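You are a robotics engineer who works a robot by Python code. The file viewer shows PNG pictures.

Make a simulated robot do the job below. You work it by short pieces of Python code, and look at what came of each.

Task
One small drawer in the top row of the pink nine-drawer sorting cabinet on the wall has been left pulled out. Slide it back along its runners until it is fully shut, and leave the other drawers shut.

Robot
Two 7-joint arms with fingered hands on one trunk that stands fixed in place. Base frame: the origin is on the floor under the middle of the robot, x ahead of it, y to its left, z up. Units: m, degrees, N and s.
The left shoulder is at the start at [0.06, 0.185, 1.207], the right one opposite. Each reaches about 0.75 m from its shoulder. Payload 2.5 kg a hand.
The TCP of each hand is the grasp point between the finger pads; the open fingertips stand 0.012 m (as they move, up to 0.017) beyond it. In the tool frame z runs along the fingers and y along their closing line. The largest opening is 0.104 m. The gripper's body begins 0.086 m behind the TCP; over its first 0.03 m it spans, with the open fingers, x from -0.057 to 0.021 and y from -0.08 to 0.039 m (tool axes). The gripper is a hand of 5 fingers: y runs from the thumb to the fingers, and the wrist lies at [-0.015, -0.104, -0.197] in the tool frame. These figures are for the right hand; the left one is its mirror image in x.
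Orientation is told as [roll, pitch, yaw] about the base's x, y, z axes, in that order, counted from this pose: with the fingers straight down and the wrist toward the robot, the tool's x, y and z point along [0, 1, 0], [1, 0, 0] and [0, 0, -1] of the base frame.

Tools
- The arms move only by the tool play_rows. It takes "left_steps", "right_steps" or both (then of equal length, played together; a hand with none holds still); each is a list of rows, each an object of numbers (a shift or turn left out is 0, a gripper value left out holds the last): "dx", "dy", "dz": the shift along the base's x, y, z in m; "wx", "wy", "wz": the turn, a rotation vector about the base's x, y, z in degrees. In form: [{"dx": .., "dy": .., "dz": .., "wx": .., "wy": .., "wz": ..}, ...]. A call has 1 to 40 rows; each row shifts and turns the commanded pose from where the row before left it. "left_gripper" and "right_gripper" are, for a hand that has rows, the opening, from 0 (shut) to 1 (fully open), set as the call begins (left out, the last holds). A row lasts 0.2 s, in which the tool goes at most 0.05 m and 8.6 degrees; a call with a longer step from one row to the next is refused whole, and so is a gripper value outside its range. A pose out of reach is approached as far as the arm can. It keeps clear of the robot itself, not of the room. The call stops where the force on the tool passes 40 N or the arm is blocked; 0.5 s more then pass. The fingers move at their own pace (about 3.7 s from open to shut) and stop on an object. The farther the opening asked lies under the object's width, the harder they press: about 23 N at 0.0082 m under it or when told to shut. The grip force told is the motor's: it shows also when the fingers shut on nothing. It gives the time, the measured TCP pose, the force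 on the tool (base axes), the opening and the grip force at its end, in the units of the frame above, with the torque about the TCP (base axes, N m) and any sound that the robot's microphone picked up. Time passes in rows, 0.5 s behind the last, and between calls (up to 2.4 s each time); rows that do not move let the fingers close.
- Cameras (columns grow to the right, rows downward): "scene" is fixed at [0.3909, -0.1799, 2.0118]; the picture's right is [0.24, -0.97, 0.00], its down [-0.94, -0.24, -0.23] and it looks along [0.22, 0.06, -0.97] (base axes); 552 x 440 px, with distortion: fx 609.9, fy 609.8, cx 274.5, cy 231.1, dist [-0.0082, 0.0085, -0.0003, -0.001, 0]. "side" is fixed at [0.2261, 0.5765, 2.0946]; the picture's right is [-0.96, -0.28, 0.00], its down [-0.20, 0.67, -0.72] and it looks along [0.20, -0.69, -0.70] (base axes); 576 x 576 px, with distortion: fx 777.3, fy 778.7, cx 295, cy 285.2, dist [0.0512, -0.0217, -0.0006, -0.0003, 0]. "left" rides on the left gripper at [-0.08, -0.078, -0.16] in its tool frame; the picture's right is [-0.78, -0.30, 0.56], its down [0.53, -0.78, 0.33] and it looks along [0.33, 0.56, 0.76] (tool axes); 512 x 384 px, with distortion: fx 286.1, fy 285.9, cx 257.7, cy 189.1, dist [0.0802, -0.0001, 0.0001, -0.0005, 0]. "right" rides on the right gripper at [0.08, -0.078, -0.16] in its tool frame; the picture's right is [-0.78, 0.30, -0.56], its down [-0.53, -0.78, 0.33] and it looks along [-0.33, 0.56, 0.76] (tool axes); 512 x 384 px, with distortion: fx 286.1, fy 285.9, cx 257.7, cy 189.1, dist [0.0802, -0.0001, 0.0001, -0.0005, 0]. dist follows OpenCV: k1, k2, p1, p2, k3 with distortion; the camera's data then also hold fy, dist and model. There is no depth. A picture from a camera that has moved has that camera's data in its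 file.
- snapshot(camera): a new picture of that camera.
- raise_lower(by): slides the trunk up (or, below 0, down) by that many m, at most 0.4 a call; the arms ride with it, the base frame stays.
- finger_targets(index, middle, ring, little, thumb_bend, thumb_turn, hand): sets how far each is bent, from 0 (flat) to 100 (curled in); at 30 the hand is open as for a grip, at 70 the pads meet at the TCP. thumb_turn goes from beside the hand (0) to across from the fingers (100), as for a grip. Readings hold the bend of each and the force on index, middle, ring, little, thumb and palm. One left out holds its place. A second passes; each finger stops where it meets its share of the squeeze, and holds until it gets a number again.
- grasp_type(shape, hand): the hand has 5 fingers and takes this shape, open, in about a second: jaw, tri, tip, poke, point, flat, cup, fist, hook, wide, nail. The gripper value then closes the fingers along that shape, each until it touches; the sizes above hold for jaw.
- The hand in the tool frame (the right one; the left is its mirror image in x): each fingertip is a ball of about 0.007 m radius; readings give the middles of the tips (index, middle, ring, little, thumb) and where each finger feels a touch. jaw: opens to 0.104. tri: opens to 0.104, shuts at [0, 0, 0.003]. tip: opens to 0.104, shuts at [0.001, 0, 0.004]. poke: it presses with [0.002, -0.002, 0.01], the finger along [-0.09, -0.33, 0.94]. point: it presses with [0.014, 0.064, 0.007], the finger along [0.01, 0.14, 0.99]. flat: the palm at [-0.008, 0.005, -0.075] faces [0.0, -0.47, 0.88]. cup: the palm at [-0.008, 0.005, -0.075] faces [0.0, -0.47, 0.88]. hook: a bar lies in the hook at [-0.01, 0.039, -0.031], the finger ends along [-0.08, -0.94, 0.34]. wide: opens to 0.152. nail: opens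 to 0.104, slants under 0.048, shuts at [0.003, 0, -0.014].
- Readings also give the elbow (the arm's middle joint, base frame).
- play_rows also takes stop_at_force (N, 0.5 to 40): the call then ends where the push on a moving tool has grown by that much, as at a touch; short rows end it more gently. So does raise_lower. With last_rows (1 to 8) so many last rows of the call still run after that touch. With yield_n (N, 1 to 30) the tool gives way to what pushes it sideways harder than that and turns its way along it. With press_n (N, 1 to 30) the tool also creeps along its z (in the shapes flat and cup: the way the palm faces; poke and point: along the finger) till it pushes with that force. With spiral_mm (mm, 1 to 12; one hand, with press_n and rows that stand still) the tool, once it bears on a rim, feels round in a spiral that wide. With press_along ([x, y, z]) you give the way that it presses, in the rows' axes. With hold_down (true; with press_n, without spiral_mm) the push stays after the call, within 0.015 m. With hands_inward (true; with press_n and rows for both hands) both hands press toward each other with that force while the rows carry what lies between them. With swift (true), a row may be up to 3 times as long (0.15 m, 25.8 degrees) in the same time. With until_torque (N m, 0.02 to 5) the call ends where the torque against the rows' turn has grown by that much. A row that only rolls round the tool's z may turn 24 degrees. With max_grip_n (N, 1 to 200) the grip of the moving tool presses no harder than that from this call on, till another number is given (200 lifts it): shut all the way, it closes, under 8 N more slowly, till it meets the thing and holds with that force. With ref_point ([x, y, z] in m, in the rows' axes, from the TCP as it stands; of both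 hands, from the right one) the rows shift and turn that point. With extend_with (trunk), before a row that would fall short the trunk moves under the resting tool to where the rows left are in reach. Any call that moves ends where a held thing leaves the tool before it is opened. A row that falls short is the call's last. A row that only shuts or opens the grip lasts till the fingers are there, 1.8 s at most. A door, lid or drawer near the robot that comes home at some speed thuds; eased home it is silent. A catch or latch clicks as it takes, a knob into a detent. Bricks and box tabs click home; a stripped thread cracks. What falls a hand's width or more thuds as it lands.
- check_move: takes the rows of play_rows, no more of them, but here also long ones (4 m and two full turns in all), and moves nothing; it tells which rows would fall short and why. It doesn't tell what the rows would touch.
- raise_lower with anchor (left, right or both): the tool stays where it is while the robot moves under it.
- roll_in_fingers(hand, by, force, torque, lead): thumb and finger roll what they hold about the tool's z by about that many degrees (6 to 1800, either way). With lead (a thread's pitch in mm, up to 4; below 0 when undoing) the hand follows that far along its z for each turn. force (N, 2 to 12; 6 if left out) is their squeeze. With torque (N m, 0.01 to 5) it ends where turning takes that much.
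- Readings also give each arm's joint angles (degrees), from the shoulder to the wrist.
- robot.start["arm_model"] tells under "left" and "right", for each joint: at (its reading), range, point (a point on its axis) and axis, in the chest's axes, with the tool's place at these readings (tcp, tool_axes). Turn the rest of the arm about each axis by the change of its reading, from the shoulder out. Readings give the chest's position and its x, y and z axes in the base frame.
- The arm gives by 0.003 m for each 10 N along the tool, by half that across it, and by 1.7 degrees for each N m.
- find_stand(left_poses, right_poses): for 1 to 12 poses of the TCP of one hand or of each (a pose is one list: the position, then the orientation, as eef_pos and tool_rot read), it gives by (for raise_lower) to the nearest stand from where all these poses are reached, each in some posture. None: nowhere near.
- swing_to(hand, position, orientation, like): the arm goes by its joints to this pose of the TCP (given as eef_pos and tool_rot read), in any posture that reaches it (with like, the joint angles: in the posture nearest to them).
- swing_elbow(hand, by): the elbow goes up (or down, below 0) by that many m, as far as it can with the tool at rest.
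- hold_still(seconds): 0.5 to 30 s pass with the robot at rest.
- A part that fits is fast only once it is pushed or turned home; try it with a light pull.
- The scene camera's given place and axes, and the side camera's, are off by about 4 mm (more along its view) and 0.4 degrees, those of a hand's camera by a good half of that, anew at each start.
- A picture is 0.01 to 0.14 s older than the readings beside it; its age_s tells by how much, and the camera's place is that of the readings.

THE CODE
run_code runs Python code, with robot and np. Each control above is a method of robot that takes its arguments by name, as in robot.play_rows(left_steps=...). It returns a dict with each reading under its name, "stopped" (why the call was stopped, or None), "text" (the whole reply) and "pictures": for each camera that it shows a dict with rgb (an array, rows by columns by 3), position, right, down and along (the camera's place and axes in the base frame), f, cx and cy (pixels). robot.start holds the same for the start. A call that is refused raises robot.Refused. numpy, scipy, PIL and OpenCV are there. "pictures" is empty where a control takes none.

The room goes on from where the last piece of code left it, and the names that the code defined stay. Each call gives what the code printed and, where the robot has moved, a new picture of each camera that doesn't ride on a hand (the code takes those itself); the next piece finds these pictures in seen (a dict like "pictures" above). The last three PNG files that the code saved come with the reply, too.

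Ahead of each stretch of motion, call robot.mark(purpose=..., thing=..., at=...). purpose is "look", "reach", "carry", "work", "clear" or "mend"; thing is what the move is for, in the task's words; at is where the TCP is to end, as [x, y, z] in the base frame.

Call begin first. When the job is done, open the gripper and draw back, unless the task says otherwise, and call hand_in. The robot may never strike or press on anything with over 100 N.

Request:
begin()

```text
The code runs in /workdir/runs/start0.
time: 0.0
left_eef_pos: [0.4903, 0.0093, 1.2868]
left_tool_rot: [0.0, 0.1, 0.0]
left_wrist_force: [0.1, 0.2, -0.1]
left_wrist_torque: [0.03, 0.01, 0.01]
left_grip_width: 0.1035
left_grasp_force: 0.0
left_shape: jaw
left_bend: [30.0, 30.0, 30.0, 30.0, 30.0, 97.0]
left_finger forces: [0.0, 0.0, 0.1, 0.1, 0.0, 0.0]
left_fingertips: [[-0.0062, 0.0575, 0.0031], [0.011, 0.0589, 0.004], [0.0274, 0.0599, -0.0003], [0.0432, 0.0571, -0.0199], [0.0001, -0.0601, 0.0024]]
left_joint angles: [119.0, 11.0, -69.7, 69.2, 75.5, -104.4, 55.1]
left_elbow: [0.2898, 0.2161, 1.3429]
right_eef_pos: [0.2297, -0.2299, 1.3216]
right_tool_rot: [0.1, 0.0, -0.1]
right_wrist_force: [-0.1, -0.1, 0.1]
right_wrist_torque: [0.0, 0.0, -0.02]
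right_grip_width: 0.1035
right_grasp_force: 0.0
right_shape: jaw
right_bend: [30.0, 30.0, 30.0, 30.0, 30.0, 97.0]
right_finger forces: [0.1, 0.0, 0.0, 0.1, 0.0, 0.1]
right_fingertips: [[0.0057, 0.0583, 0.0025], [-0.0108, 0.0585, 0.0043], [-0.0285, 0.0588, -0.0008], [-0.0429, 0.0571, -0.0189], [0.0001, -0.0587, 0.0018]]
right_joint angles: [25.7, 123.7, 43.3, 112.8, -47.7, 100.0, -136.8]
right_elbow: [0.0042, -0.4012, 1.3536]
trunk travel left (down, up): [-0.762, 0.088]
chest position: [0.0033, -0.0011, 1.2063]
chest axes: [[1.0, -0.0004, -0.0026], [0.0004, 1.0, 0.0013], [0.0026, -0.0013, 1.0]]
at 0 s; pictures: scene, side
```

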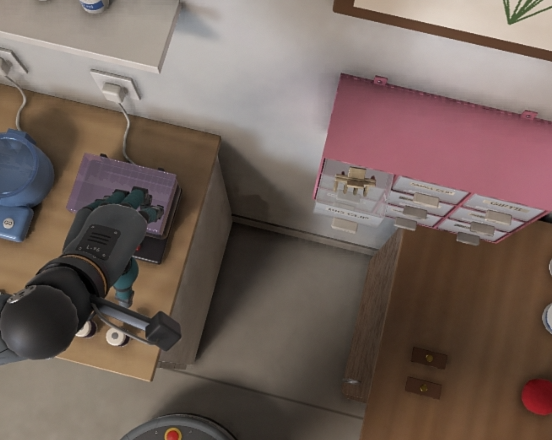

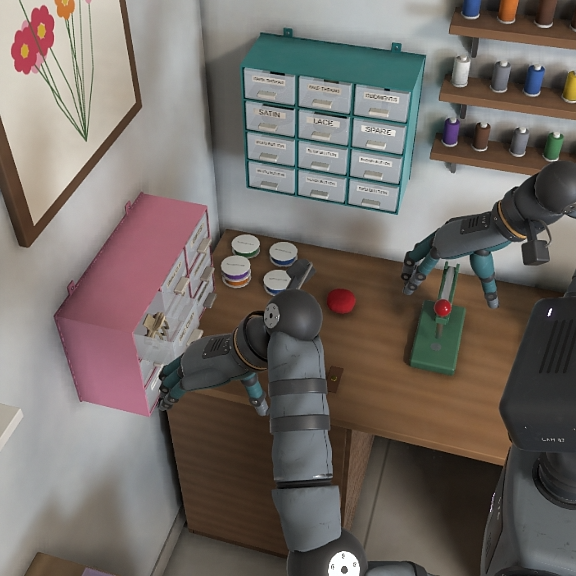

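```python
from PIL import Image
import cv2, json
S=robot.start
print(S.keys())
for k,p in S['pictures'].items():
    print(k,{a:b for a,b in p.items() if a!='rgb'})
print(json.dumps(S['arm_model']))
sc=S['pictures']['scene']; sd=S['pictures']['side']
def crop(p,box,s,name):
    im=Image.fromarray(np.asarray(p['rgb']).astype('uint8')).crop(box)
    im=im.resize((im.width*s,im.height*s),Image.BICUBIC); im.save(name)
crop(sc,(300,140,420,250),8,'a.png')
crop(sd,(110,270,230,420),7,'b.png')
```

```text
dict_keys(['stopped', 'text', 'time', 'left_eef_pos', 'left_tool_rot', 'left_wrist_force', 'left_wrist_torque', 'left_grip_width', 'left_grasp_force', 'left_shape', 'left_bend', 'left_finger forces', 'left_fingertips', 'left_joint angles', 'left_elbow', 'right_eef_pos', 'right_tool_rot', 'right_wrist_force', 'right_wrist_torque', 'right_grip_width', 'right_grasp_force', 'right_shape', 'right_bend', 'right_finger forces', 'right_fingertips', 'right_joint angles', 'right_elbow', 'trunk travel left (down, up)', 'chest position', 'chest axes', 'pictures', 'arm_model'])
scene {'position': array([ 0.3909, -0.1799,  2.0118]), 'right': array([ 0.2426, -0.9701,  0.    ]), 'down': array([-0.944 , -0.2361, -0.2304]), 'along': array([ 0.2235,  0.0559, -0.9731]), 'f': 609.9, 'cx': 274.5, 'cy': 231.1, 'fy': 609.8, 'dist': array([-0.0082,  0.0085, -0.0003, -0.001 ,  0.    ]), 'model': 'radial', 'age_s': 0.045}
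right {'position': array([ 0.1516, -0.1491,  1.4809]), 'right': array([ 0.2953, -0.7784,  0.554 ]), 'down': array([-0.7788, -0.5321, -0.3324]), 'along': array([ 0.5535, -0.3333, -0.7633]), 'f': 286.1, 'cx': 257.7, 'cy': 189.1, 'fy': 285.9, 'dist': array([ 0.0802, -0.0001,  0.0001, -0.0005,  0.    ]), 'model': 'radial', 'age_s': 0.045}
left {'position': array([ 0.4126, -0.0706,  1.446 ]), 'right': array([-0.2968, -0.7764, -0.5559]), 'down': array([-0.7775,  0.5345, -0.3313]), 'along': array([ 0.5544,  0.3338, -0.7623]), 'f': 286.1, 'cx': 257.7, 'cy': 189.1, 'fy': 285.9, 'dist': array([ 0.0802, -0.0001,  0.0001, -0.0005,  0.    ]), 'model': 'radial', 'age_s': 0.042}
side {'position': array([0.2261, 0.5765, 2.0946]), 'right': array([-0.9596, -0.2815,  0.    ]), 'down': array([-0.1963,  0.6692, -0.7167]), 'along': array([ 0.2017, -0.6877, -0.6974]), 'f': 777.3, 'cx': 295.0, 'cy': 285.2, 'fy': 778.7, 'dist': array([ 0.0512, -0.0217, -0.0006, -0.0003,  0.    ]), 'model': 'radial', 'age_s': 0.029}
{"left": {"at": [118.96, 10.98, -69.66, 69.21, 75.52, -104.4, 55.07], "range": [[-66.0, 170.0], [-23.0, 147.0], [-147.0, 147.0], [2.0, 144.0], [-164.0, 164.0], [-115.0, 115.0], [-172.0, 172.0]], "point": [[0.0569, 0.1264, -0.0001], [0.0569, 0.1866, -0.0001], [0.1264, 0.202, 0.0385], [0.2882, 0.2198, 0.1366], [0.3282, 0.1652, 0.1864], [0.3789, 0.0278, 0.2793], [0.4122, 0.0278, 0.2355]], "axis": [[0.0, -1.0, 0.0013], [-0.4864, 0.0011, 0.8737], [-0.8578, -0.1911, -0.4772], [0.5139, -0.3422, -0.7866], [-0.2924, 0.7922, -0.5356], [-0.6523, -0.5748, -0.4941], [-0.6046, 0.0015, 0.7966]], "slides": [false, false, false, false, false, false, false], "tcp": [0.4841, 0.0124, 0.0824], "tool_axes": [[-0.0012, 1.0, -0.0028], [1.0, 0.0012, 0.0035], [0.0035, -0.0027, -1.0]]}, "right": {"at": [25.75,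 123.7, 43.31, 112.76, -47.7, 100.01, -136.82], "range": [[-66.0, 170.0], [-23.0, 147.0], [-147.0, 147.0], [2.0, 144.0], [-164.0, 164.0], [-115.0, 115.0], [-172.0, 172.0]], "point": [[0.0569, -0.1232, 0.0003], [0.0569, -0.1834, 0.0003], [0.0373, -0.2508, 0.0409], [-0.0004, -0.4002, 0.152], [0.0364, -0.3577, 0.2144], [0.1175, -0.2409, 0.3137], [0.1507, -0.2409, 0.2699]], "axis": [[0.0, -1.0, 0.0013], [-0.8996, -0.0006, -0.4367], [-0.2423, -0.8313, 0.5002], [-0.8814, 0.4041, 0.2445], [0.4676, 0.6735, 0.5725], [-0.5439, 0.7297, -0.4143], [0.6049, -0.0012, -0.7963]], "slides": [false, false, false, false, false, false, false], "tcp": [0.2227, -0.2261, 0.1168], "tool_axes": [[0.0013, 1.0, -0.0005], [1.0, -0.0013, 0.0039], [0.0039, -0.0005, -1.0]]}}
at 0 s; pictures: a.png, b.png
```

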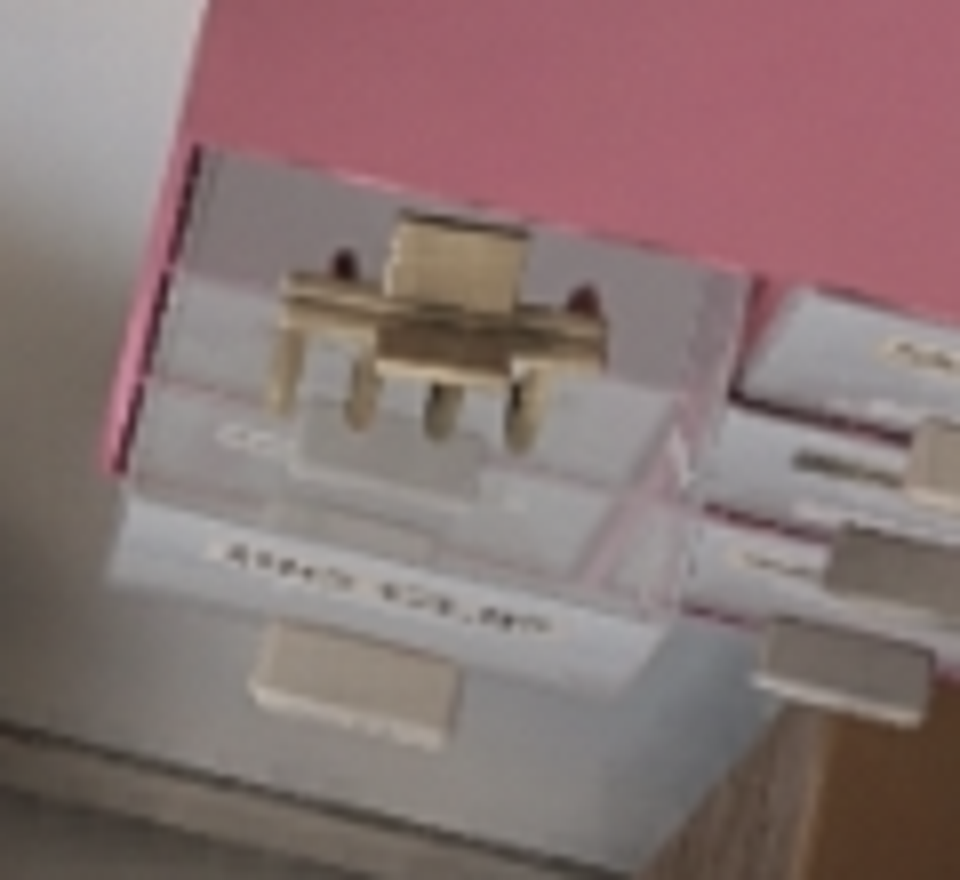

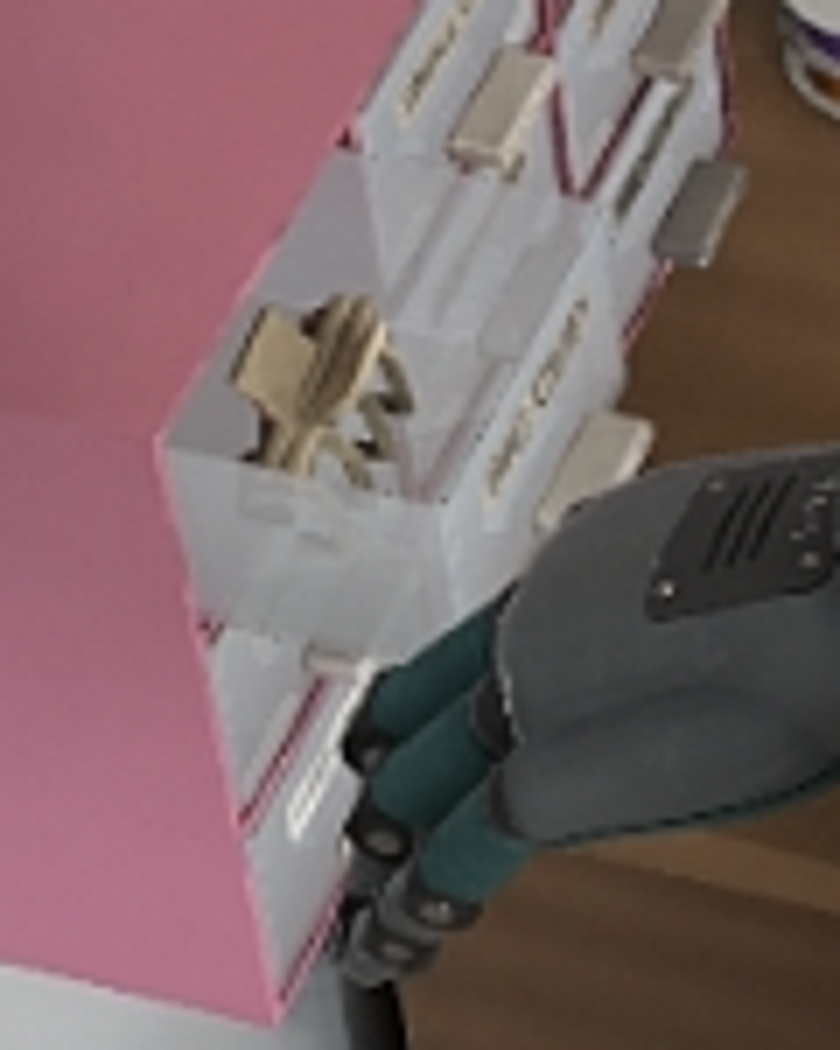

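```python
def ray(p,uv):
    K=np.array([[p['f'],0,p['cx']],[0,p.get('fy',p['f']),p['cy']],[0,0,1.]])
    x,y=cv2.undistortPoints(np.array([[uv]],float),K,np.array(p['dist']))[0,0]
    d=x*np.array(p['right'])+y*np.array(p['down'])+np.array(p['along'])
    return np.array(p['position']),d/np.linalg.norm(d)
def tri(*obs):
    A=np.zeros((3,3));b=np.zeros(3);R=[ray(*o) for o in obs]
    for o,d in R:
        M=np.eye(3)-np.outer(d,d);A+=M;b+=M@o
    X=np.linalg.solve(A,b)
    return X.round(4),[round(float(np.linalg.norm(np.cross(X-o,d))),4) for o,d in R]
def proj(p,X):
    K=np.array([[p['f'],0,p['cx']],[0,p.get('fy',p['f']),p['cy']],[0,0,1.]])
    Rm=np.array([p['right'],p['down'],p['along']])
    Xc=(np.atleast_2d(X)-p['position'])@Rm.T
    return cv2.projectPoints(Xc,np.zeros(3),np.zeros(3),K,np.array(p['dist']))[0][:,0]
A=lambda u,v:(sc,(300+u/8-.5,140+v/8-.5))
B=lambda u,v:(sd,(110+u/7-.5,270+v/7-.5))
print('cab top front left',tri(A(182,140),B(158,440)))
print('cab bottom front left',tri(A(102,472),B(275,1025)))
print('cab top back left',tri((sc,(341,73)),(sd,(55,318))))
print('drawer top front left',tri(A(132,490),B(442,505)))
print('drawer top front right',tri(A(675,625),B(598,215)))
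print('drawer bot front right',tri(A(618,700),B(625,378)))
print('handle tip right top',tri(A(445,730),B(648,420)))
print('handle2 tip left top',tri(A(905,478),B(503,152)))
print('clip tab top corner',tri(A(400,215),B(232,378)),tri(A(527,228),B(265,308)))
crop(S['pictures']['left'],(0,0,512,384),2,'a.png')
crop(S['pictures']['right'],(0,0,512,384),2,'b.png')
crop(sc,(290,50,552,270),4,'c.png')
```

```text
cab top front left (array([ 0.7191, -0.1715,  1.1525]), [0.0033, 0.0033])
cab bottom front left (array([ 0.7203, -0.1697,  0.9281]), [0.0033, 0.0033])
cab top back left (array([ 0.8603, -0.1691,  1.1478]), [0.0011, 0.0011])
drawer top front left (array([ 0.6524, -0.178 ,  1.1444]), [0.0026, 0.0026])
drawer top front right (array([ 0.654 , -0.2812,  1.1392]), [0.0035, 0.0035])
drawer bot front right (array([ 0.6526, -0.2802,  1.0822]), [0.0028, 0.0028])
handle tip right top (array([ 0.6312, -0.2466,  1.1083]), [0.0025, 0.0025])
handle2 tip left top (array([ 0.7007, -0.322 ,  1.1097]), [0.002, 0.002])
clip tab top corner (array([ 0.724 , -0.2152,  1.1272]), [0.0032, 0.0032]) (array([ 0.7269, -0.2395,  1.1266]), [0.0026, 0.0026])
at 0 s; pictures: a.png, b.png, c.png
```

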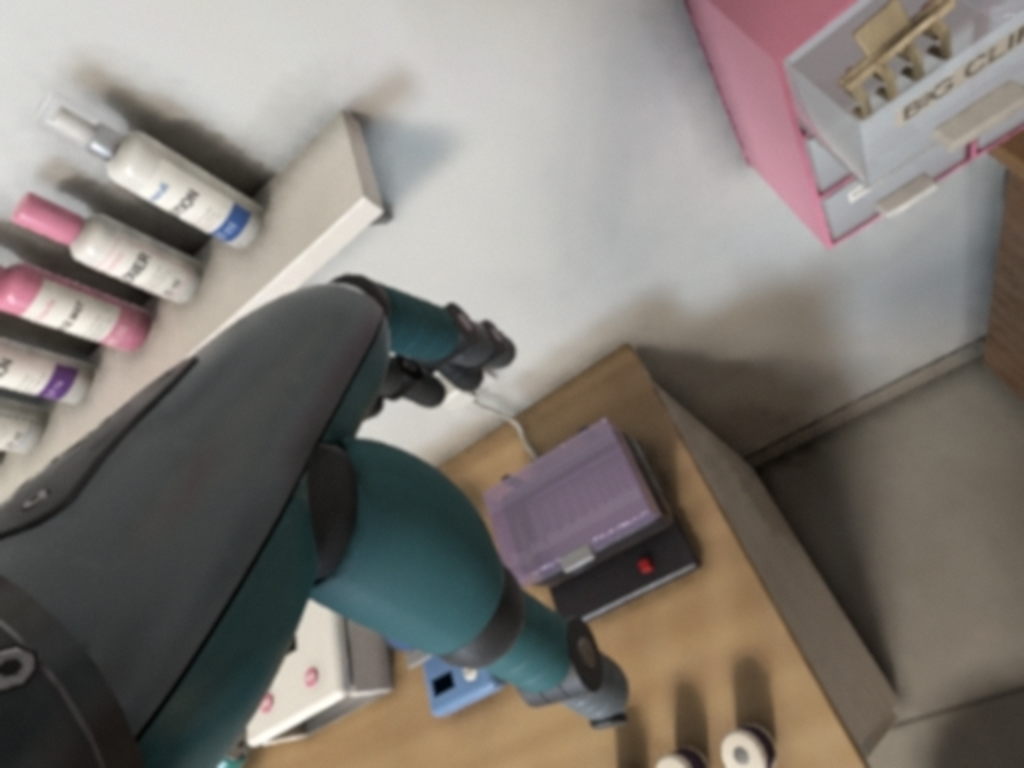

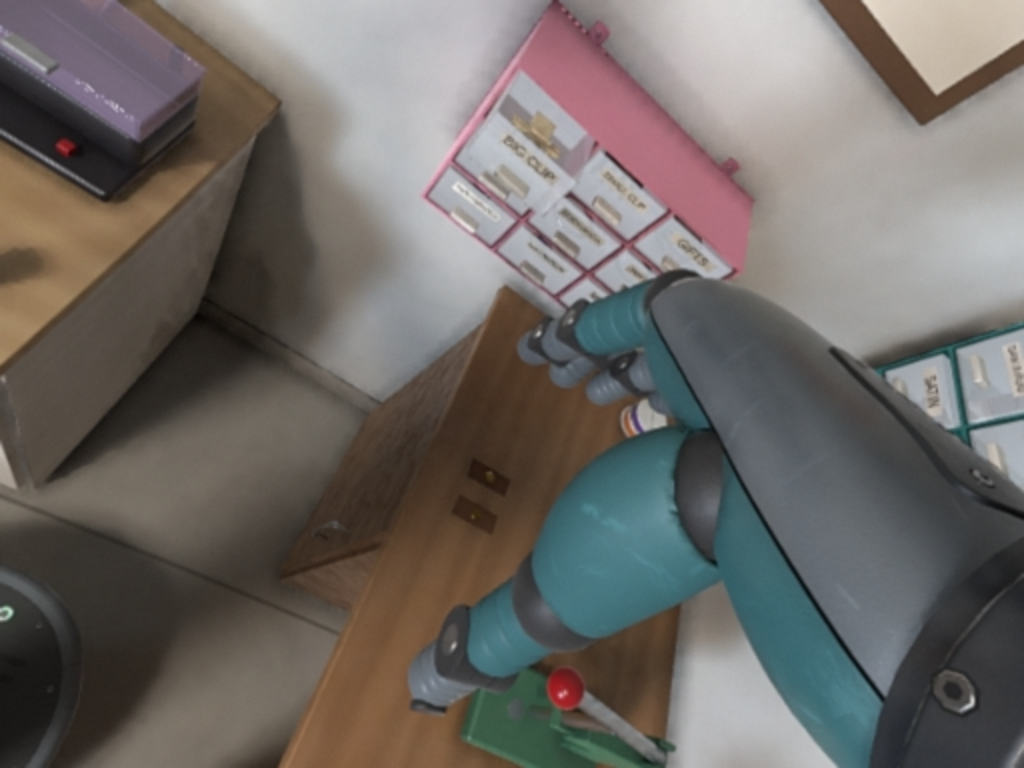

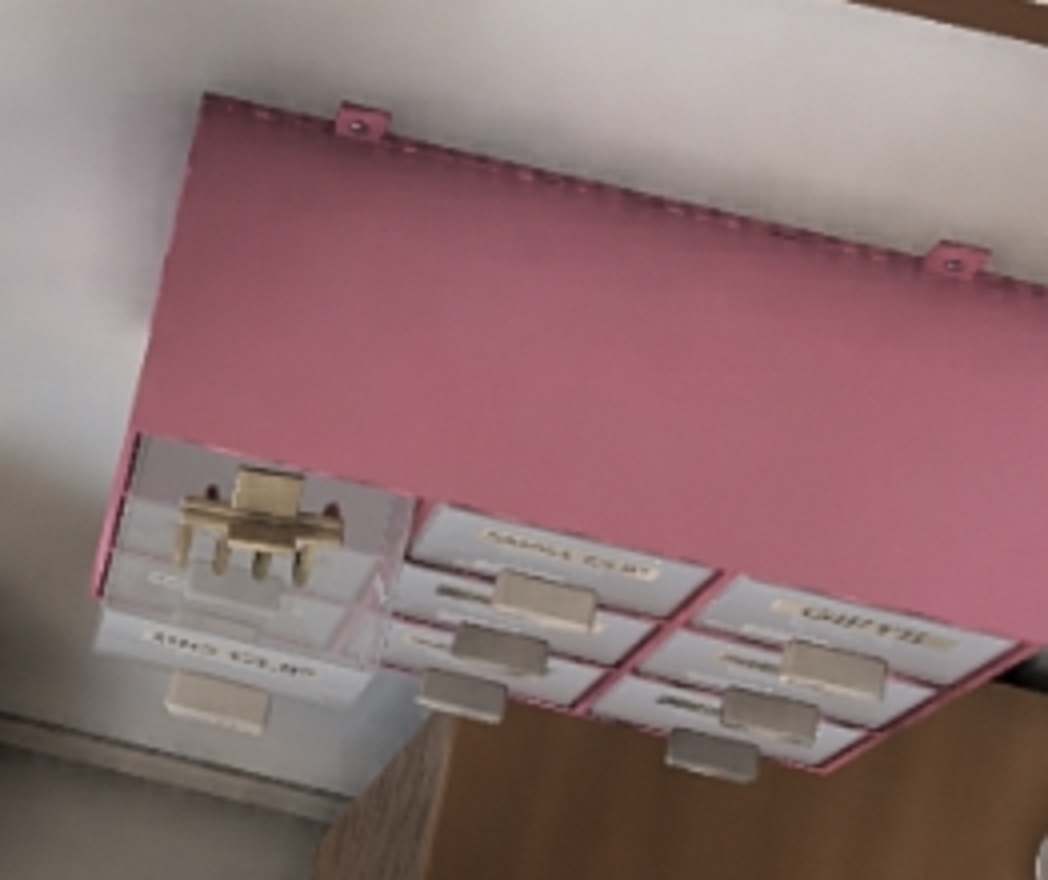

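```python
lf=S['pictures']['left'];rt=S['pictures']['right']
crop(lf,(382,0,512,130),8,'a.png')
crop(rt,(200,20,330,150),8,'b.png')
crop(sd,(40,180,240,430),4,'c.png')
```

```text
at 0 s; pictures: a.png, b.png, c.png
```

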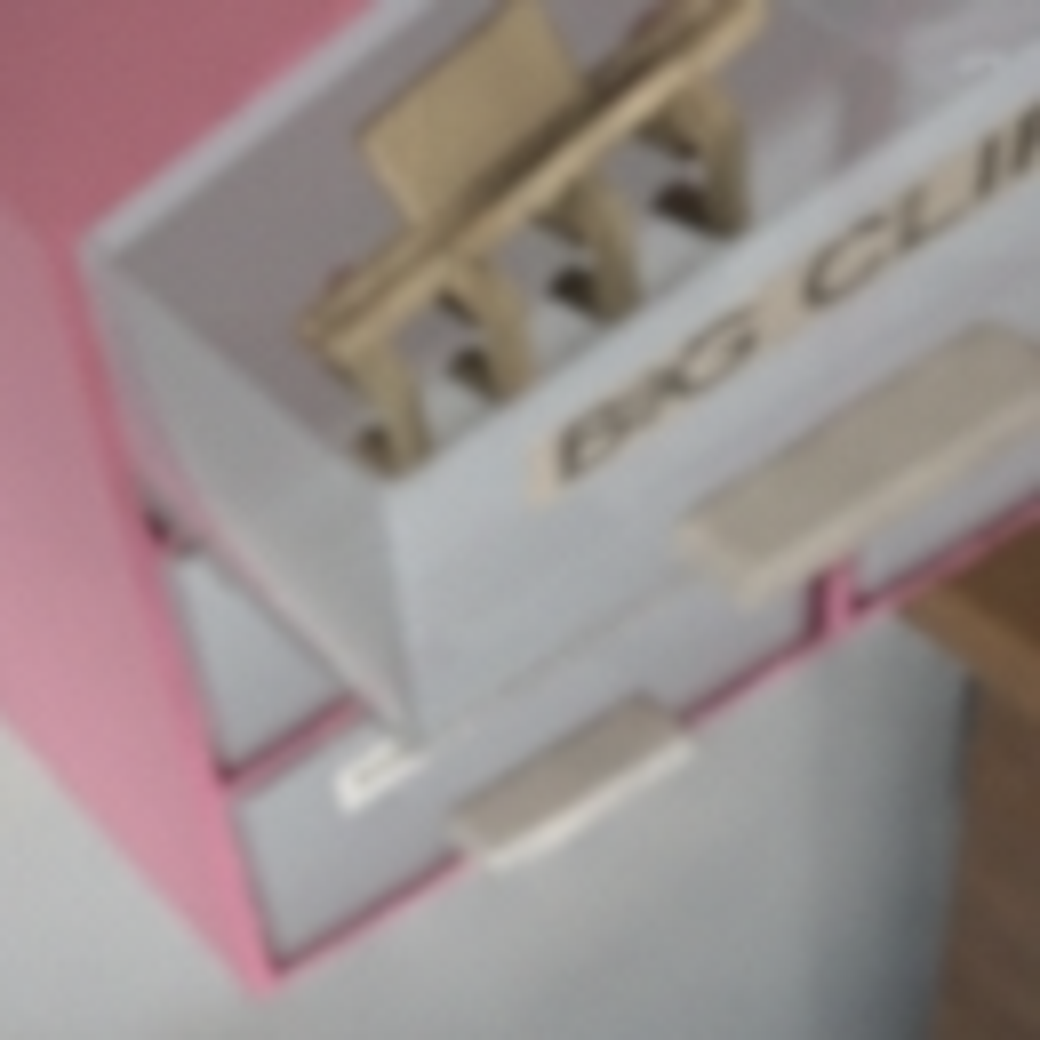

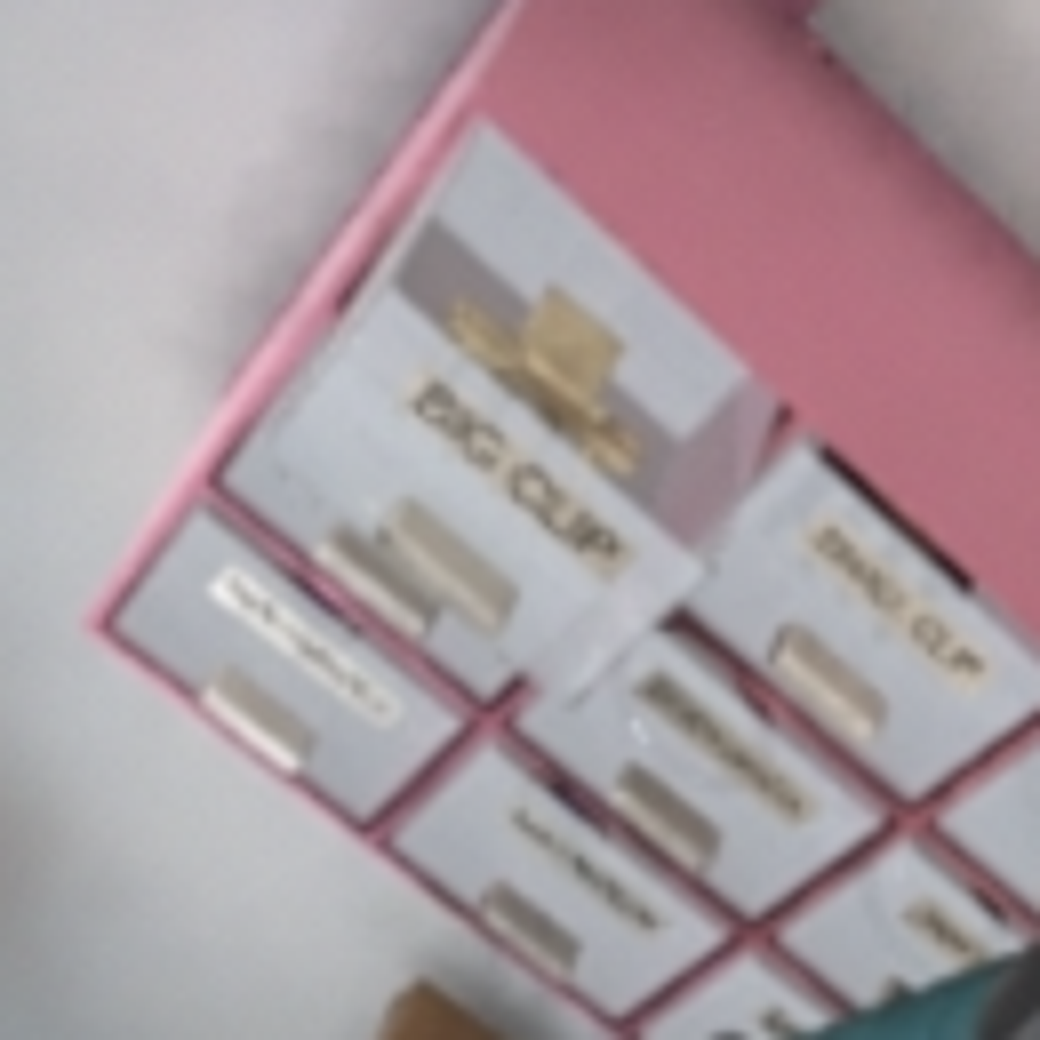

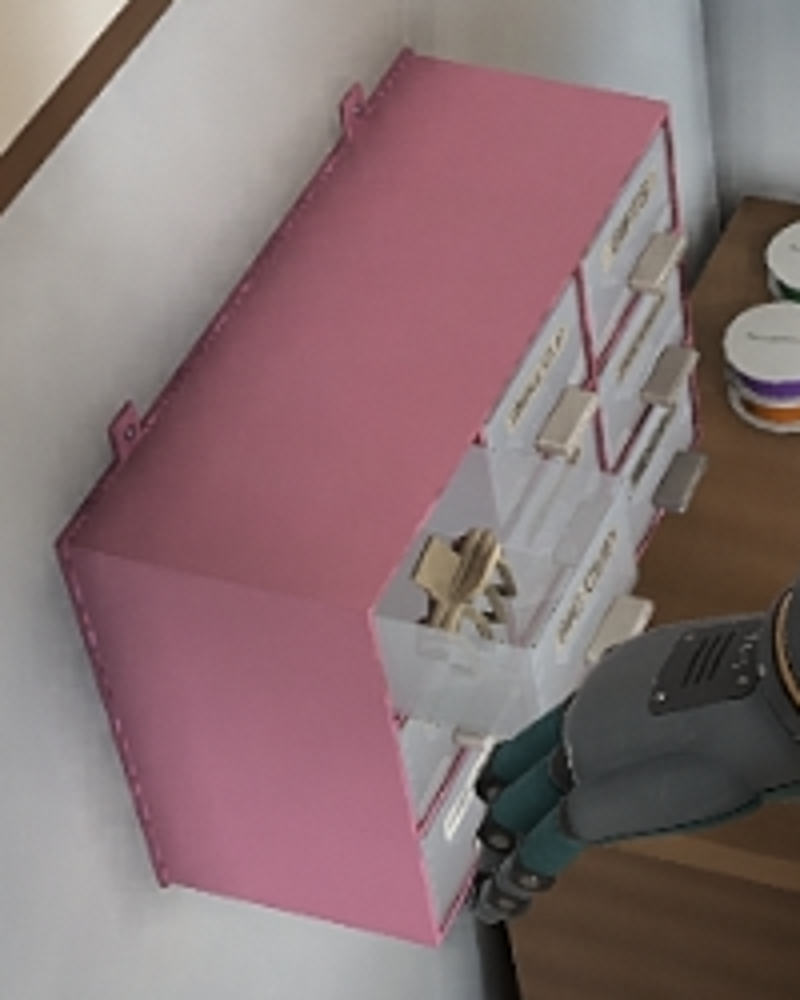

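```python
L=lambda u,v:(lf,(382+u/8-.5,v/8-.5))
Rr=lambda u,v:(rt,(200+u/8-.5,20+v/8-.5))
C=lambda u,v:(sd,(40+u/4-.5,180+v/4-.5))
print('cab top front left',tri(A(182,140),B(158,440),L(68,248),Rr(462,108)))
print('cab bottom front left',tri(A(102,472),B(275,1025),L(258,995),Rr(85,625)))
print('cab top front right',tri(C(668,102),(rt,(370.5,136.5))))
print('cab top back right',tri(C(408,50),(rt,(377,100))))
print('cab top back left',tri((sc,(341,73)),(sd,(54,316)),(rt,(277.5,0.5))))
print('drawer top front left',tri(A(132,490),B(442,505),L(385,495),Rr(385,285)))
print('drawer bot front left',tri(A(108,580),L(418,752)))
print('drawer top front right',tri(A(675,625),B(598,215),Rr(700,565)))
print('drawer bot front right',tri(A(618,700),B(625,378),Rr(570,708)))
print('handle tip right top',tri(A(445,730),B(648,420),Rr(497,625)))
print('handle tip left top',tri(A(252,680),L(738,575),Rr(385,527)))
print('handle root left top',tri(A(272,622),L(682,520),Rr(408,497)))
print('handle root right top',tri(A(460,668),L(985,320),Rr(520,597),B(610,412)))
print('handle2 tip left top',tri(A(905,478),B(503,152),Rr(778,652)))
print('clip tab top corner',tri(A(400,215),B(232,378),L(358,135),Rr(552,288)),tri(A(527,228),B(265,308),Rr(622,345)))
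def onz(o,z):
    p,d=ray(*o);return (p+d*(z-p[2])/d[2]).round(4)
D=lambda u,v:(sc,(290+u/4-.5,50+v/4-.5))
print(onz(D(133,430),1.15),onz(D(1040,645),1.15),onz(D(203,93),1.15))
print(onz(C(372,610),1.15),onz(C(668,102),1.15),onz(C(57,545),1.15),onz(C(408,50),1.15))
```

```text
cab top front left (array([ 0.7224, -0.1771,  1.1396]), [0.0054, 0.0067, 0.0035, 0.0037])
cab bottom front left (array([ 0.7224, -0.1752,  0.9153]), [0.0052, 0.0064, 0.0034, 0.003])
cab top front right (array([ 0.737 , -0.5405,  1.1301]), [0.0022, 0.0022])
cab top back right (array([ 0.8737, -0.5367,  1.1369]), [0.0008, 0.0008])
cab top back left (array([ 0.865 , -0.1749,  1.1411]), [0.0061, 0.0043, 0.0051])
drawer top front left (array([ 0.6538, -0.1827,  1.1336]), [0.0044, 0.0059, 0.0037, 0.0025])
drawer bot front left (array([ 0.6478, -0.18  ,  1.0807]), [0.0027, 0.0027])
drawer top front right (array([ 0.6556, -0.2843,  1.132 ]), [0.0034, 0.0051, 0.0023])
drawer bot front right (array([ 0.6547, -0.2856,  1.072 ]), [0.0043, 0.0049, 0.0038])
handle tip right top (array([ 0.6334, -0.2517,  1.0964]), [0.004, 0.0056, 0.0041])
handle tip left top (array([ 0.6309, -0.2141,  1.0967]), [0.0048, 0.0028, 0.0026])
handle root left top (array([ 0.6428, -0.215 ,  1.0986]), [0.0045, 0.0023, 0.0026])
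handle root right top (array([ 0.6444, -0.2528,  1.0977]), [0.0048, 0.002, 0.0035, 0.0037])
handle2 tip left top (array([ 0.7045, -0.3294,  1.0955]), [0.0049, 0.0056, 0.0046])
clip tab top corner (array([ 0.7268, -0.221 ,  1.116 ]), [0.0052, 0.006, 0.0032, 0.0028]) (array([ 0.7302, -0.2443,  1.116 ]), [0.0042, 0.0051, 0.0036])
[ 0.7168 -0.1728  1.15  ] [ 0.7165 -0.5145  1.15  ] [ 0.858  -0.1681  1.15  ]
[ 0.7237 -0.1748  1.15  ] [ 0.7274 -0.5208  1.15  ] [ 0.8646 -0.1717  1.15  ] [ 0.8653 -0.5228  1.15  ]
at 0 s; pictures: none, as the robot has not moved
```

```python
from scipy.spatial.transform import Rotation as Rot
print('red knob',tri((sd,(443,308)),(rt,(283,344))))
R0=np.array([[0,1,0],[1,0,0],[0,0,-1.]]).T
def Rtool(rpy): return Rot.from_euler('xyz',rpy,degrees=True).as_matrix()@R0
tipT=np.array([0.014,0.064,0.007])
rpy=[0,-60,0]
Rg=Rtool(rpy)
pre_tip=np.array([0.612,-0.234,1.120])
pre=pre_tip-Rg@tipT
print(pre,Rg@tipT)
def rows_to(p0,r0,p1,r1,n):
    dv=np.array(p1)-np.array(p0)
    w=Rot.from_matrix(Rtool(r1)@Rtool(r0).T).as_rotvec(degrees=True)
    t=np.linspace(0,1,n+1);s=np.diff(3*t**2-2*t**3)
    return [dict(zip(['dx','dy','dz','wx','wy','wz'],map(float,np.r_[dv,w]*k))) for k in s]
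rows=rows_to(S['right_eef_pos'],S['right_tool_rot'],pre,rpy,16)
print(robot.check_move(right_steps=rows+[{'dx':0.03}]*4)['text'])
```

```text
red knob (array([ 0.2444, -0.5215,  0.9983]), [0.0033, 0.0033])
[ 0.57393782 -0.248       1.06807437] [0.03806218 0.014      0.05192563]
right hand would fall short: row 8, 9, 12, 13, 14, 15, 16 (row 8: joint 4 at its end (1 is at the shoulder); short by 0.009 m and 2.0 degrees; another posture of the arm reaches the last pose; with extend_with the robot looks for a place from which the rows are in reach)
right fingertips at the last pose, as now bent (base frame): [[0.724, -0.24, 1.118], [0.725, -0.257, 1.118], [0.722, -0.274, 1.12], [0.704, -0.289, 1.128], [0.665, -0.246, 1.017]]
at 0 s; pictures: scene, side
```

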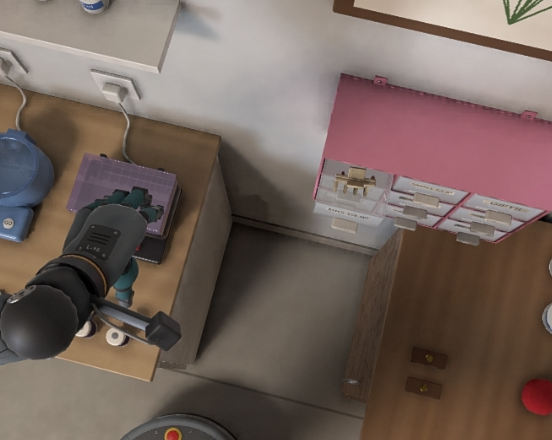

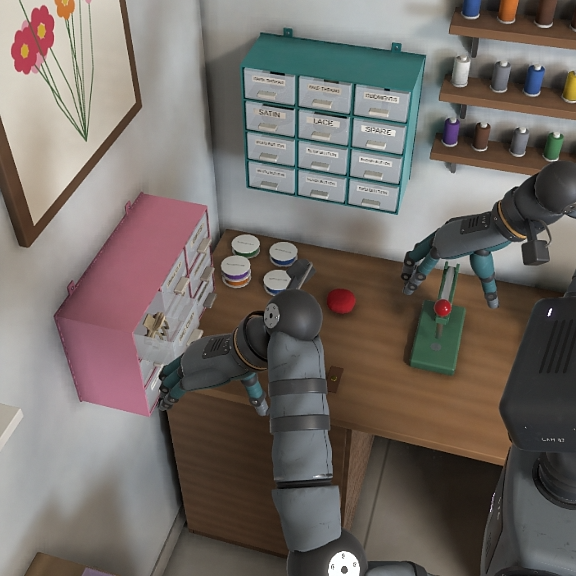

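```python
wT=np.array([-0.015,-0.104,-0.197]);sh=np.array([0.06,-0.185,1.207])
def path(p0,r0,p1,r1,n,pw=1.0,pz=1.0):
    dv=np.array(p1)-np.array(p0)
    w=Rot.from_matrix(Rtool(r1)@Rtool(r0).T).as_rotvec(degrees=True)
    t=np.linspace(0,1,n+1);s=3*t**2-2*t**3
    P=np.c_[dv[0]*s,dv[1]*s,dv[2]*s**pz,np.outer(s**pw,w)]
    d=[np.linalg.norm(np.array(p0)+q[:3]+Rot.from_rotvec(q[3:],degrees=True).as_matrix()@Rtool(r0)@wT-sh) for q in P]
    return [dict(zip(['dx','dy','dz','wx','wy','wz'],map(float,k))) for k in np.diff(P,axis=0)],np.round(d,3)
for rpy in ([0,-60,0],[0,-50,0],[0,-40,0],[0,-50,15]):
  for pw,pz in ((1.6,1.3),):
    pre=pre_tip-Rtool(rpy)@tipT
    rows,d=path(S['right_eef_pos'],S['right_tool_rot'],pre,rpy,16,pw,pz)
    print(rpy,pw,pz,d.min())
    print(robot.check_move(right_steps=rows+[{'dx':0.03}]*4)['text'])
```

```text
[0, -60, 0] 1.6 1.3 0.234
right hand would fall short: row 12, 13, 14, 15, 16 (row 12: joint 5 at its end (1 is at the shoulder); short by 0.028 m and 5.0 degrees; another posture of the arm reaches the last pose; with extend_with the robot looks for a place from which the rows are in reach)
right fingertips at the last pose, as now bent (base frame): [[0.724, -0.24, 1.117], [0.725, -0.257, 1.118], [0.722, -0.274, 1.12], [0.704, -0.289, 1.128], [0.665, -0.246, 1.017]]
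[0, -50, 0] 1.6 1.3 0.246
right hand would fall short: row 13, 14, 15, 16 (row 13: joint 1, 5 at its end (1 is at the shoulder); short by 0.021 m and 4.0 degrees; another posture of the arm reaches the last pose; with extend_with the robot looks for a place from which the rows are in reach)
right fingertips at the last pose, as now bent (base frame): [[0.724, -0.24, 1.118], [0.725, -0.257, 1.119], [0.722, -0.274, 1.121], [0.706, -0.289, 1.132], [0.648, -0.246, 1.029]]
[0, -40, 0] 1.6 1.3 0.262
right hand would fall short: row 15, 16 (row 15: joint 1, 5 at its end (1 is at the shoulder); short by 0.016 m and 3.0 degrees; another posture of the arm reaches the last pose; with extend_with the robot looks for a place from which the rows are in reach)
right fingertips at the last pose, as now bent (base frame): [[0.723, -0.24, 1.12], [0.725, -0.257, 1.119], [0.722, -0.274, 1.122], [0.708, -0.289, 1.136], [0.633, -0.246, 1.045]]
[0, -50, 15] 1.6 1.3 0.265
right hand would fall short: row 13, 14, 15, 16, 18, 20 (row 13: joint 1, 5 at its end (1 is at the shoulder); short by 0.011 m and 2.0 degrees; another posture of the arm reaches the last pose; with extend_with the robot looks for a place from which the rows are in reach)
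right fingertips at the last pose, as now bent (base frame): [[0.726, -0.242, 1.118], [0.731, -0.258, 1.119], [0.733, -0.275, 1.121], [0.721, -0.294, 1.132], [0.654, -0.267, 1.029]]
at 0 s; pictures: scene, side
```

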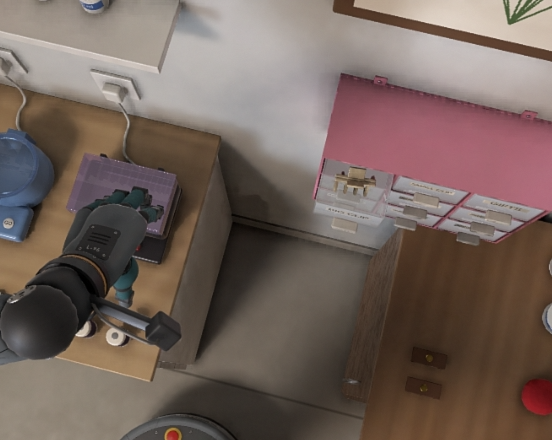

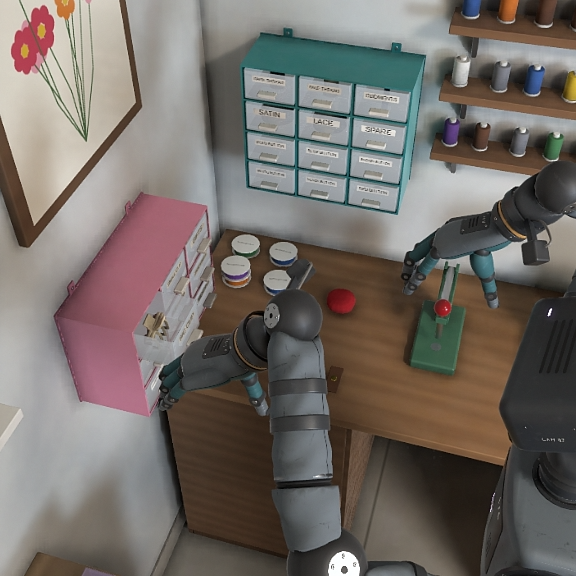

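```python
from scipy.optimize import least_squares
AM=S['arm_model'];cp=np.array(S['chest position']);cR=np.array(S['chest axes']).T
def fk(h,q):
    m=AM[h];Rm=np.eye(3);t=np.zeros(3);pts=[]
    for i in range(7):
        p=np.array(m['point'][i]);a=np.array(m['axis'][i]);a=a/np.linalg.norm(a)
        pts.append(cp+cR@(Rm@p+t))
        Ri=Rot.from_rotvec(a*np.radians(q[i]-m['at'][i])).as_matrix()
        t=Rm@(p-Ri@p)+t;Rm=Rm@Ri
    return cp+cR@(Rm@np.array(m['tcp'])+t),cR@Rm@np.array(m['tool_axes']).T,np.array(pts)
def ik(h,p,Rg,q0,w=1e-4):
    rg=np.array(AM[h]['range'])
    def f(q):
        x,Rm,_=fk(h,q);return np.r_[(x-p)*10,Rot.from_matrix(Rm@Rg.T).as_rotvec()*2,w*(q-q0)]
    r=least_squares(f,np.clip(q0,rg[:,0]+1,rg[:,1]-1),bounds=(rg[:,0],rg[:,1]))
    return r.x,np.linalg.norm(r.fun[:6])
np.set_printoptions(suppress=True,precision=3,linewidth=160)
q0=np.array(AM['right']['at'])
print(fk('right',q0))
rng=np.random.default_rng(0);rg=np.array(AM['right']['range'])
for rpy in ([0,-55,0],):
    pre=pre_tip-Rtool(rpy)@tipT
    q,e=ik('right',pre,Rtool(rpy),q0);print('near',q.round(0),e,fk('right',q)[2][3])
    out=[]
    for i in range(40):
        q,e=ik('right',pre,Rtool(rpy),rng.uniform(rg[:,0],rg[:,1]))
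        if e<0.01: out.append((np.linalg.norm(q-q0),q))
    for d,q in sorted(out,key=lambda a:a[0]): print(round(d),q.round(0),fk('right',q)[2][3])
```

```text
(array([ 0.226, -0.227,  1.322]), array([[ 0.002,  1.   ,  0.001],
       [ 1.   , -0.002,  0.001],
       [ 0.001,  0.001, -1.   ]]), array([[ 0.06 , -0.124,  1.206],
       [ 0.06 , -0.185,  1.206],
       [ 0.041, -0.252,  1.247],
       [ 0.003, -0.401,  1.358],
       [ 0.04 , -0.359,  1.42 ],
       [ 0.122, -0.242,  1.519],
       [ 0.155, -0.242,  1.475]]))
near [  12.   22.    4.  114. -164.   34. -172.] 0.05035289890146781 [ 0.131 -0.286  0.966]
234 [ 17.  -3.  19. 115.  27. -43. -28.] [ 0.156 -0.179  0.953]
239 [ 24. -18.  33. 115.  31. -52. -49.] [ 0.182 -0.113  0.975]
240 [ 25.  58. -34. 115. 158.  39. -99.] [ 0.139 -0.409  1.076]
242 [ 28. -23.  39. 115.  31. -56. -56.] [ 0.194 -0.091  0.99 ]
246 [ 12.  34.  -6. 115.  -1. -33.  36.] [ 0.128 -0.335  0.991]
249 [ 51.  68. -68. 115. 151.  46. -78.] [ 0.156 -0.428  1.138]
271 [  80.   69. -102.  115.  149.   51.  -65.] [ 0.172 -0.43   1.182]
271 [ 21.  54. -27. 115. -19. -37.  73.] [ 0.135 -0.398  1.058]
272 [ 21.  55. -28. 115. -19. -37.  74.] [ 0.135 -0.399  1.06 ]
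275 [ 115.  -18.  147.  115.    2.  -86. -143.] [ 0.303 -0.111  1.3  ]
275 [ 115.  -18.  147.  115.    2.  -86. -143.] [ 0.303 -0.111  1.3  ]
284 [ 28.  61. -39. 115. -24. -40.  85.] [ 0.142 -0.414  1.088]
300 [ 43.  66. -58. 115. -27. -44.  97.] [ 0.152 -0.425  1.123]
312 [ 115.   58. -147.  115.  150.   62.  -45.] [ 0.206 -0.407  1.255]
313 [ 56.  69. -74. 115. -29. -47. 105.] [ 0.159 -0.429  1.146]
315 [ 58.  69. -76. 115. -29. -47. 106.] [ 0.16  -0.429  1.149]
319 [  28.  -23.   39.  115. -149.   56.  124.] [ 0.194 -0.091  0.99 ]
319 [  28.  -23.   39.  115. -149.   56.  124.] [ 0.194 -0.091  0.99 ]
323 [ 66.  69. -86. 115. -30. -49. 109.] [ 0.165 -0.43   1.161]
329 [-66. 122.  34. 115. -30. -61. 135.] [ 0.204 -0.409  1.252]
340 [  83.   69. -106.  115.  -31.  -52.  116.] [ 0.174 -0.429  1.186]
351 [  14.    7.   12.  115. -158.   39.  167.] [ 0.143 -0.223  0.951]
366 [ 103.   64. -131.  115.  -31.  -57.  126.] [ 0.19  -0.422  1.223]
at 0 s; pictures: none, as the robot has not moved
```

```python
def track(h,rows,p0,r0):
    q=np.array(AM[h]['at']);p=np.array(p0);Rm=Rtool(r0);Q=[]
    for r in rows:
        p=p+[r.get(k,0) for k in('dx','dy','dz')]
        Rm=Rot.from_rotvec([r.get(k,0) for k in('wx','wy','wz')],degrees=True).as_matrix()@Rm
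        q,e=ik(h,p,Rm,q);Q.append(np.r_[q,e])
    return np.array(Q)
for roll in (-45,-25,25,45,70):
  for th in (55,):
    rpy=(Rot.from_euler('x',roll,degrees=True)*Rot.from_euler('y',-th,degrees=True)).as_euler('xyz',degrees=True)
    pre=pre_tip-Rtool(rpy)@tipT
    rows,d=path(S['right_eef_pos'],S['right_tool_rot'],pre,rpy,16,1.2,1.2)
    Q=track('right',rows+[{'dx':0.03}]*4,S['right_eef_pos'],S['right_tool_rot'])
    print(roll,th,rpy,d.min(),Q[15].round(0),Q[-1].round(0),fk('right',Q[15])[2][3])
    print(robot.check_move(right_steps=rows+[{'dx':0.03}]*4)['text'].split('\n')[0])
```

```text
-45 55 [-60.162 -35.396  45.281] 0.227 [ -66.  109.   61.  115. -164.   38. -138.    1.] [ -66.  139.   49.   79. -164.   29. -119.    1.] [ 0.16  -0.434  1.24 ]
right hand would fall short: row 12, 13, 14, 15, 16 (row 12: joint 5 at its end (1 is at the shoulder); short by 0.018 m and 4.0 degrees; another posture of the arm reaches the last pose; with extend_with the robot looks for a place from which the rows are in reach)
-25 55 [-39.111 -47.937  31.114] 0.224 [ -66.  110.   60.  114. -164.   38. -117.    1.] [ -66.  142.   46.   78. -164.   31.  -96.    1.] [ 0.164 -0.432  1.242]
right hand would fall short: row 12, 13, 14, 15, 16 (row 12: joint 1, 5 at its end (1 is at the shoulder); short by 0.019 m and 3.0 degrees; another posture of the arm reaches the last pose; with extend_with the robot looks for a place from which the rows are in reach)
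25 55 [ 39.111 -47.937 -31.114] 0.221 [ -66.  116.   57.  115. -164.   46.  -63.    1.] [ -66.  147.   41.   81. -164.   39.  -38.    1.] [ 0.185 -0.421  1.25 ]
right hand would fall short: row 12, 13, 14, 15, 16 (row 12: joint 5 at its end (1 is at the shoulder); short by 0.031 m and 5.0 degrees; another posture of the arm reaches the last pose; with extend_with the robot looks for a place from which the rows are in reach)
45 55 [ 60.162 -35.396 -45.281] 0.221 [ -66.  119.   57.  116. -164.   51.  -41.    1.] [ -66.  147.   41.   83. -164.   41.  -18.    1.] [ 0.196 -0.414  1.255]
right hand would fall short: row 12, 13, 14, 15, 16 (row 12: joint 1, 5 at its end (1 is at the shoulder); short by 0.03 m and 6.0 degrees; another posture of the arm reaches the last pose; with extend_with the robot looks for a place from which the rows are in reach)
70 55 [ 78.208 -16.27  -53.309] 0.224 [ -66.  123.   56.  118. -164.   58.  -12.    1.] [ -66.  147.   42.   85. -164.   43.    6.    1.] [ 0.211 -0.402  1.261]
right hand would fall short: row 12, 13, 14, 15, 16 (row 12: joint 1, 5 at its end (1 is at the shoulder); short by 0.03 m and 7.0 degrees; another posture of the arm reaches the last pose; with extend_with the robot looks for a place from which the rows are in reach)
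at 0 s; pictures: scene, side
```

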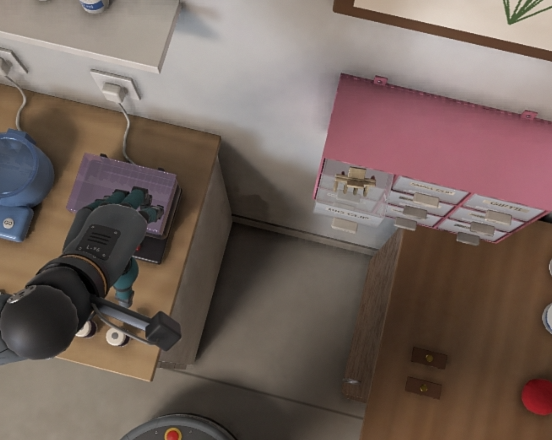

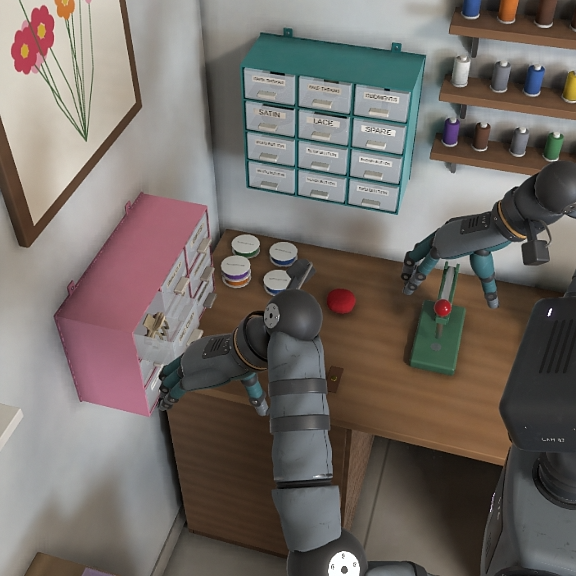

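```python
lp=fk('left',AM['left']['at'])
Lpts=np.vstack([lp[2][3:],lp[0],lf['position']])
camT=np.array([0.08,-0.078,-0.16])
def ev(q1,show=False):
    X=[];md=9;ang=0;Rp=None
    for s in np.linspace(0,1,21):
        x,Rm,pts=fk('right',q0+s*(q1-q0));X.append(x)
        P=np.array([x,x+Rm@tipT,x+Rm@camT,pts[5],pts[3]])
        md=min(md,np.linalg.norm(P[:,None]-Lpts[None],axis=2).min())
        if Rp is not None: ang+=np.degrees(Rot.from_matrix(Rm@Rp.T).magnitude())
        Rp=Rm
        if show: print(round(s,2),P[0],P[1],P[2],P[4])
    X=np.array(X);u=X[-1]-X[0];u/=np.linalg.norm(u)
    return dict(dev=np.linalg.norm(np.cross(X-X[0],u),axis=1).max().round(3),len=np.linalg.norm(np.diff(X,axis=0),axis=1).sum().round(3),left=round(md,3),ang=round(ang))
for roll in (0,30,60):
    rpy=(Rot.from_euler('x',roll,degrees=True)*Rot.from_euler('y',-58,degrees=True)).as_euler('xyz',degrees=True)
    pre=pre_tip-Rtool(rpy)@tipT
    for like in ([14,8,12,115,20,-38,-10],[12,22,4,115,10,-34,15],[12,34,-6,115,0,-33,36],[21,54,-27,115,-19,-37,73],[12,28,0,115,-160,33,-140]):
        like=np.array(like,float);like[6]+=roll
        q,e=ik('right',pre,Rtool(rpy),like)
        print(roll,q.round(0),round(e,3),fk('right',q)[2][3],ev(q))
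```

```text
0 [ 12.   9.  11. 113.  22. -32. -11.] 0.0 [ 0.135 -0.232  0.95 ] {'dev': np.float64(0.239), 'len': np.float64(0.892), 'left': np.float64(0.107), 'ang': 340}
0 [ 11.  22.   2. 113.   9. -29.  13.] 0.0 [ 0.126 -0.284  0.963] {'dev': np.float64(0.215), 'len': np.float64(0.79), 'left': np.float64(0.098), 'ang': 338}
0 [ 11.  31.  -5. 113.  -4. -28.  35.] 0.0 [ 0.123 -0.323  0.982] {'dev': np.float64(0.199), 'len': np.float64(0.722), 'left': np.float64(0.109), 'ang': 338}
0 [ 18.  51. -24. 113. -26. -34.  76.] 0.0 [ 0.131 -0.389  1.043] {'dev': np.float64(0.182), 'len': np.float64(0.643), 'left': np.float64(0.132), 'ang': 341}
0 [  11.   22.    4.  112. -164.   28. -172.] 0.067 [ 0.126 -0.287  0.964] {'dev': np.float64(0.128), 'len': np.float64(0.534), 'left': np.float64(0.22), 'ang': 65}
30 [ 11.   3.  10. 113.  16. -31.  18.] 0.0 [ 0.132 -0.203  0.946] {'dev': np.float64(0.234), 'len': np.float64(0.871), 'left': np.float64(0.107), 'ang': 363}
30 [ 10.  15.   2. 113.   2. -29.  43.] 0.0 [ 0.125 -0.255  0.953] {'dev': np.float64(0.21), 'len': np.float64(0.773), 'left': np.float64(0.105), 'ang': 364}
30 [ 10.  25.  -6. 113. -10. -30.  65.] 0.0 [ 0.124 -0.298  0.969] {'dev': np.float64(0.196), 'len': np.float64(0.708), 'left': np.float64(0.118), 'ang': 365}
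30 [ 18.  47. -27. 113. -29. -39. 105.] 0.0 [ 0.136 -0.376  1.03 ] {'dev': np.float64(0.182), 'len': np.float64(0.642), 'left': np.float64(0.135), 'ang': 370}
30 [  11.    3.   10.  113. -164.   31. -162.] 0.0 [ 0.133 -0.202  0.946] {'dev': np.float64(0.13), 'len': np.float64(0.536), 'left': np.float64(0.219), 'ang': 70}
60 [ 12.  -3.  10. 114.   8. -34.  48.] 0.0 [ 0.135 -0.174  0.946] {'dev': np.float64(0.228), 'len': np.float64(0.843), 'left': np.float64(0.108), 'ang': 388}
60 [ 11.  10.   1. 114.  -4. -33.  73.] 0.0 [ 0.129 -0.231  0.948] {'dev': np.float64(0.205), 'len': np.float64(0.748), 'left': np.float64(0.11), 'ang': 390}
60 [ 11.  22.  -8. 114. -15. -35.  95.] 0.0 [ 0.13  -0.281  0.963] {'dev': np.float64(0.191), 'len': np.float64(0.688), 'left': np.float64(0.124), 'ang': 393}
60 [ 21.  44. -30. 114. -28. -45. 132.] 0.0 [ 0.147 -0.366  1.025] {'dev': np.float64(0.181), 'len': np.float64(0.634), 'left': np.float64(0.134), 'ang': 398}
60 [  14.  -11.   16.  114. -164.   36. -147.] 0.0 [ 0.142 -0.137  0.953] {'dev': np.float64(0.131), 'len': np.float64(0.53), 'left': np.float64(0.219), 'ang': 86}
at 0 s; pictures: none, as the robot has not moved
```

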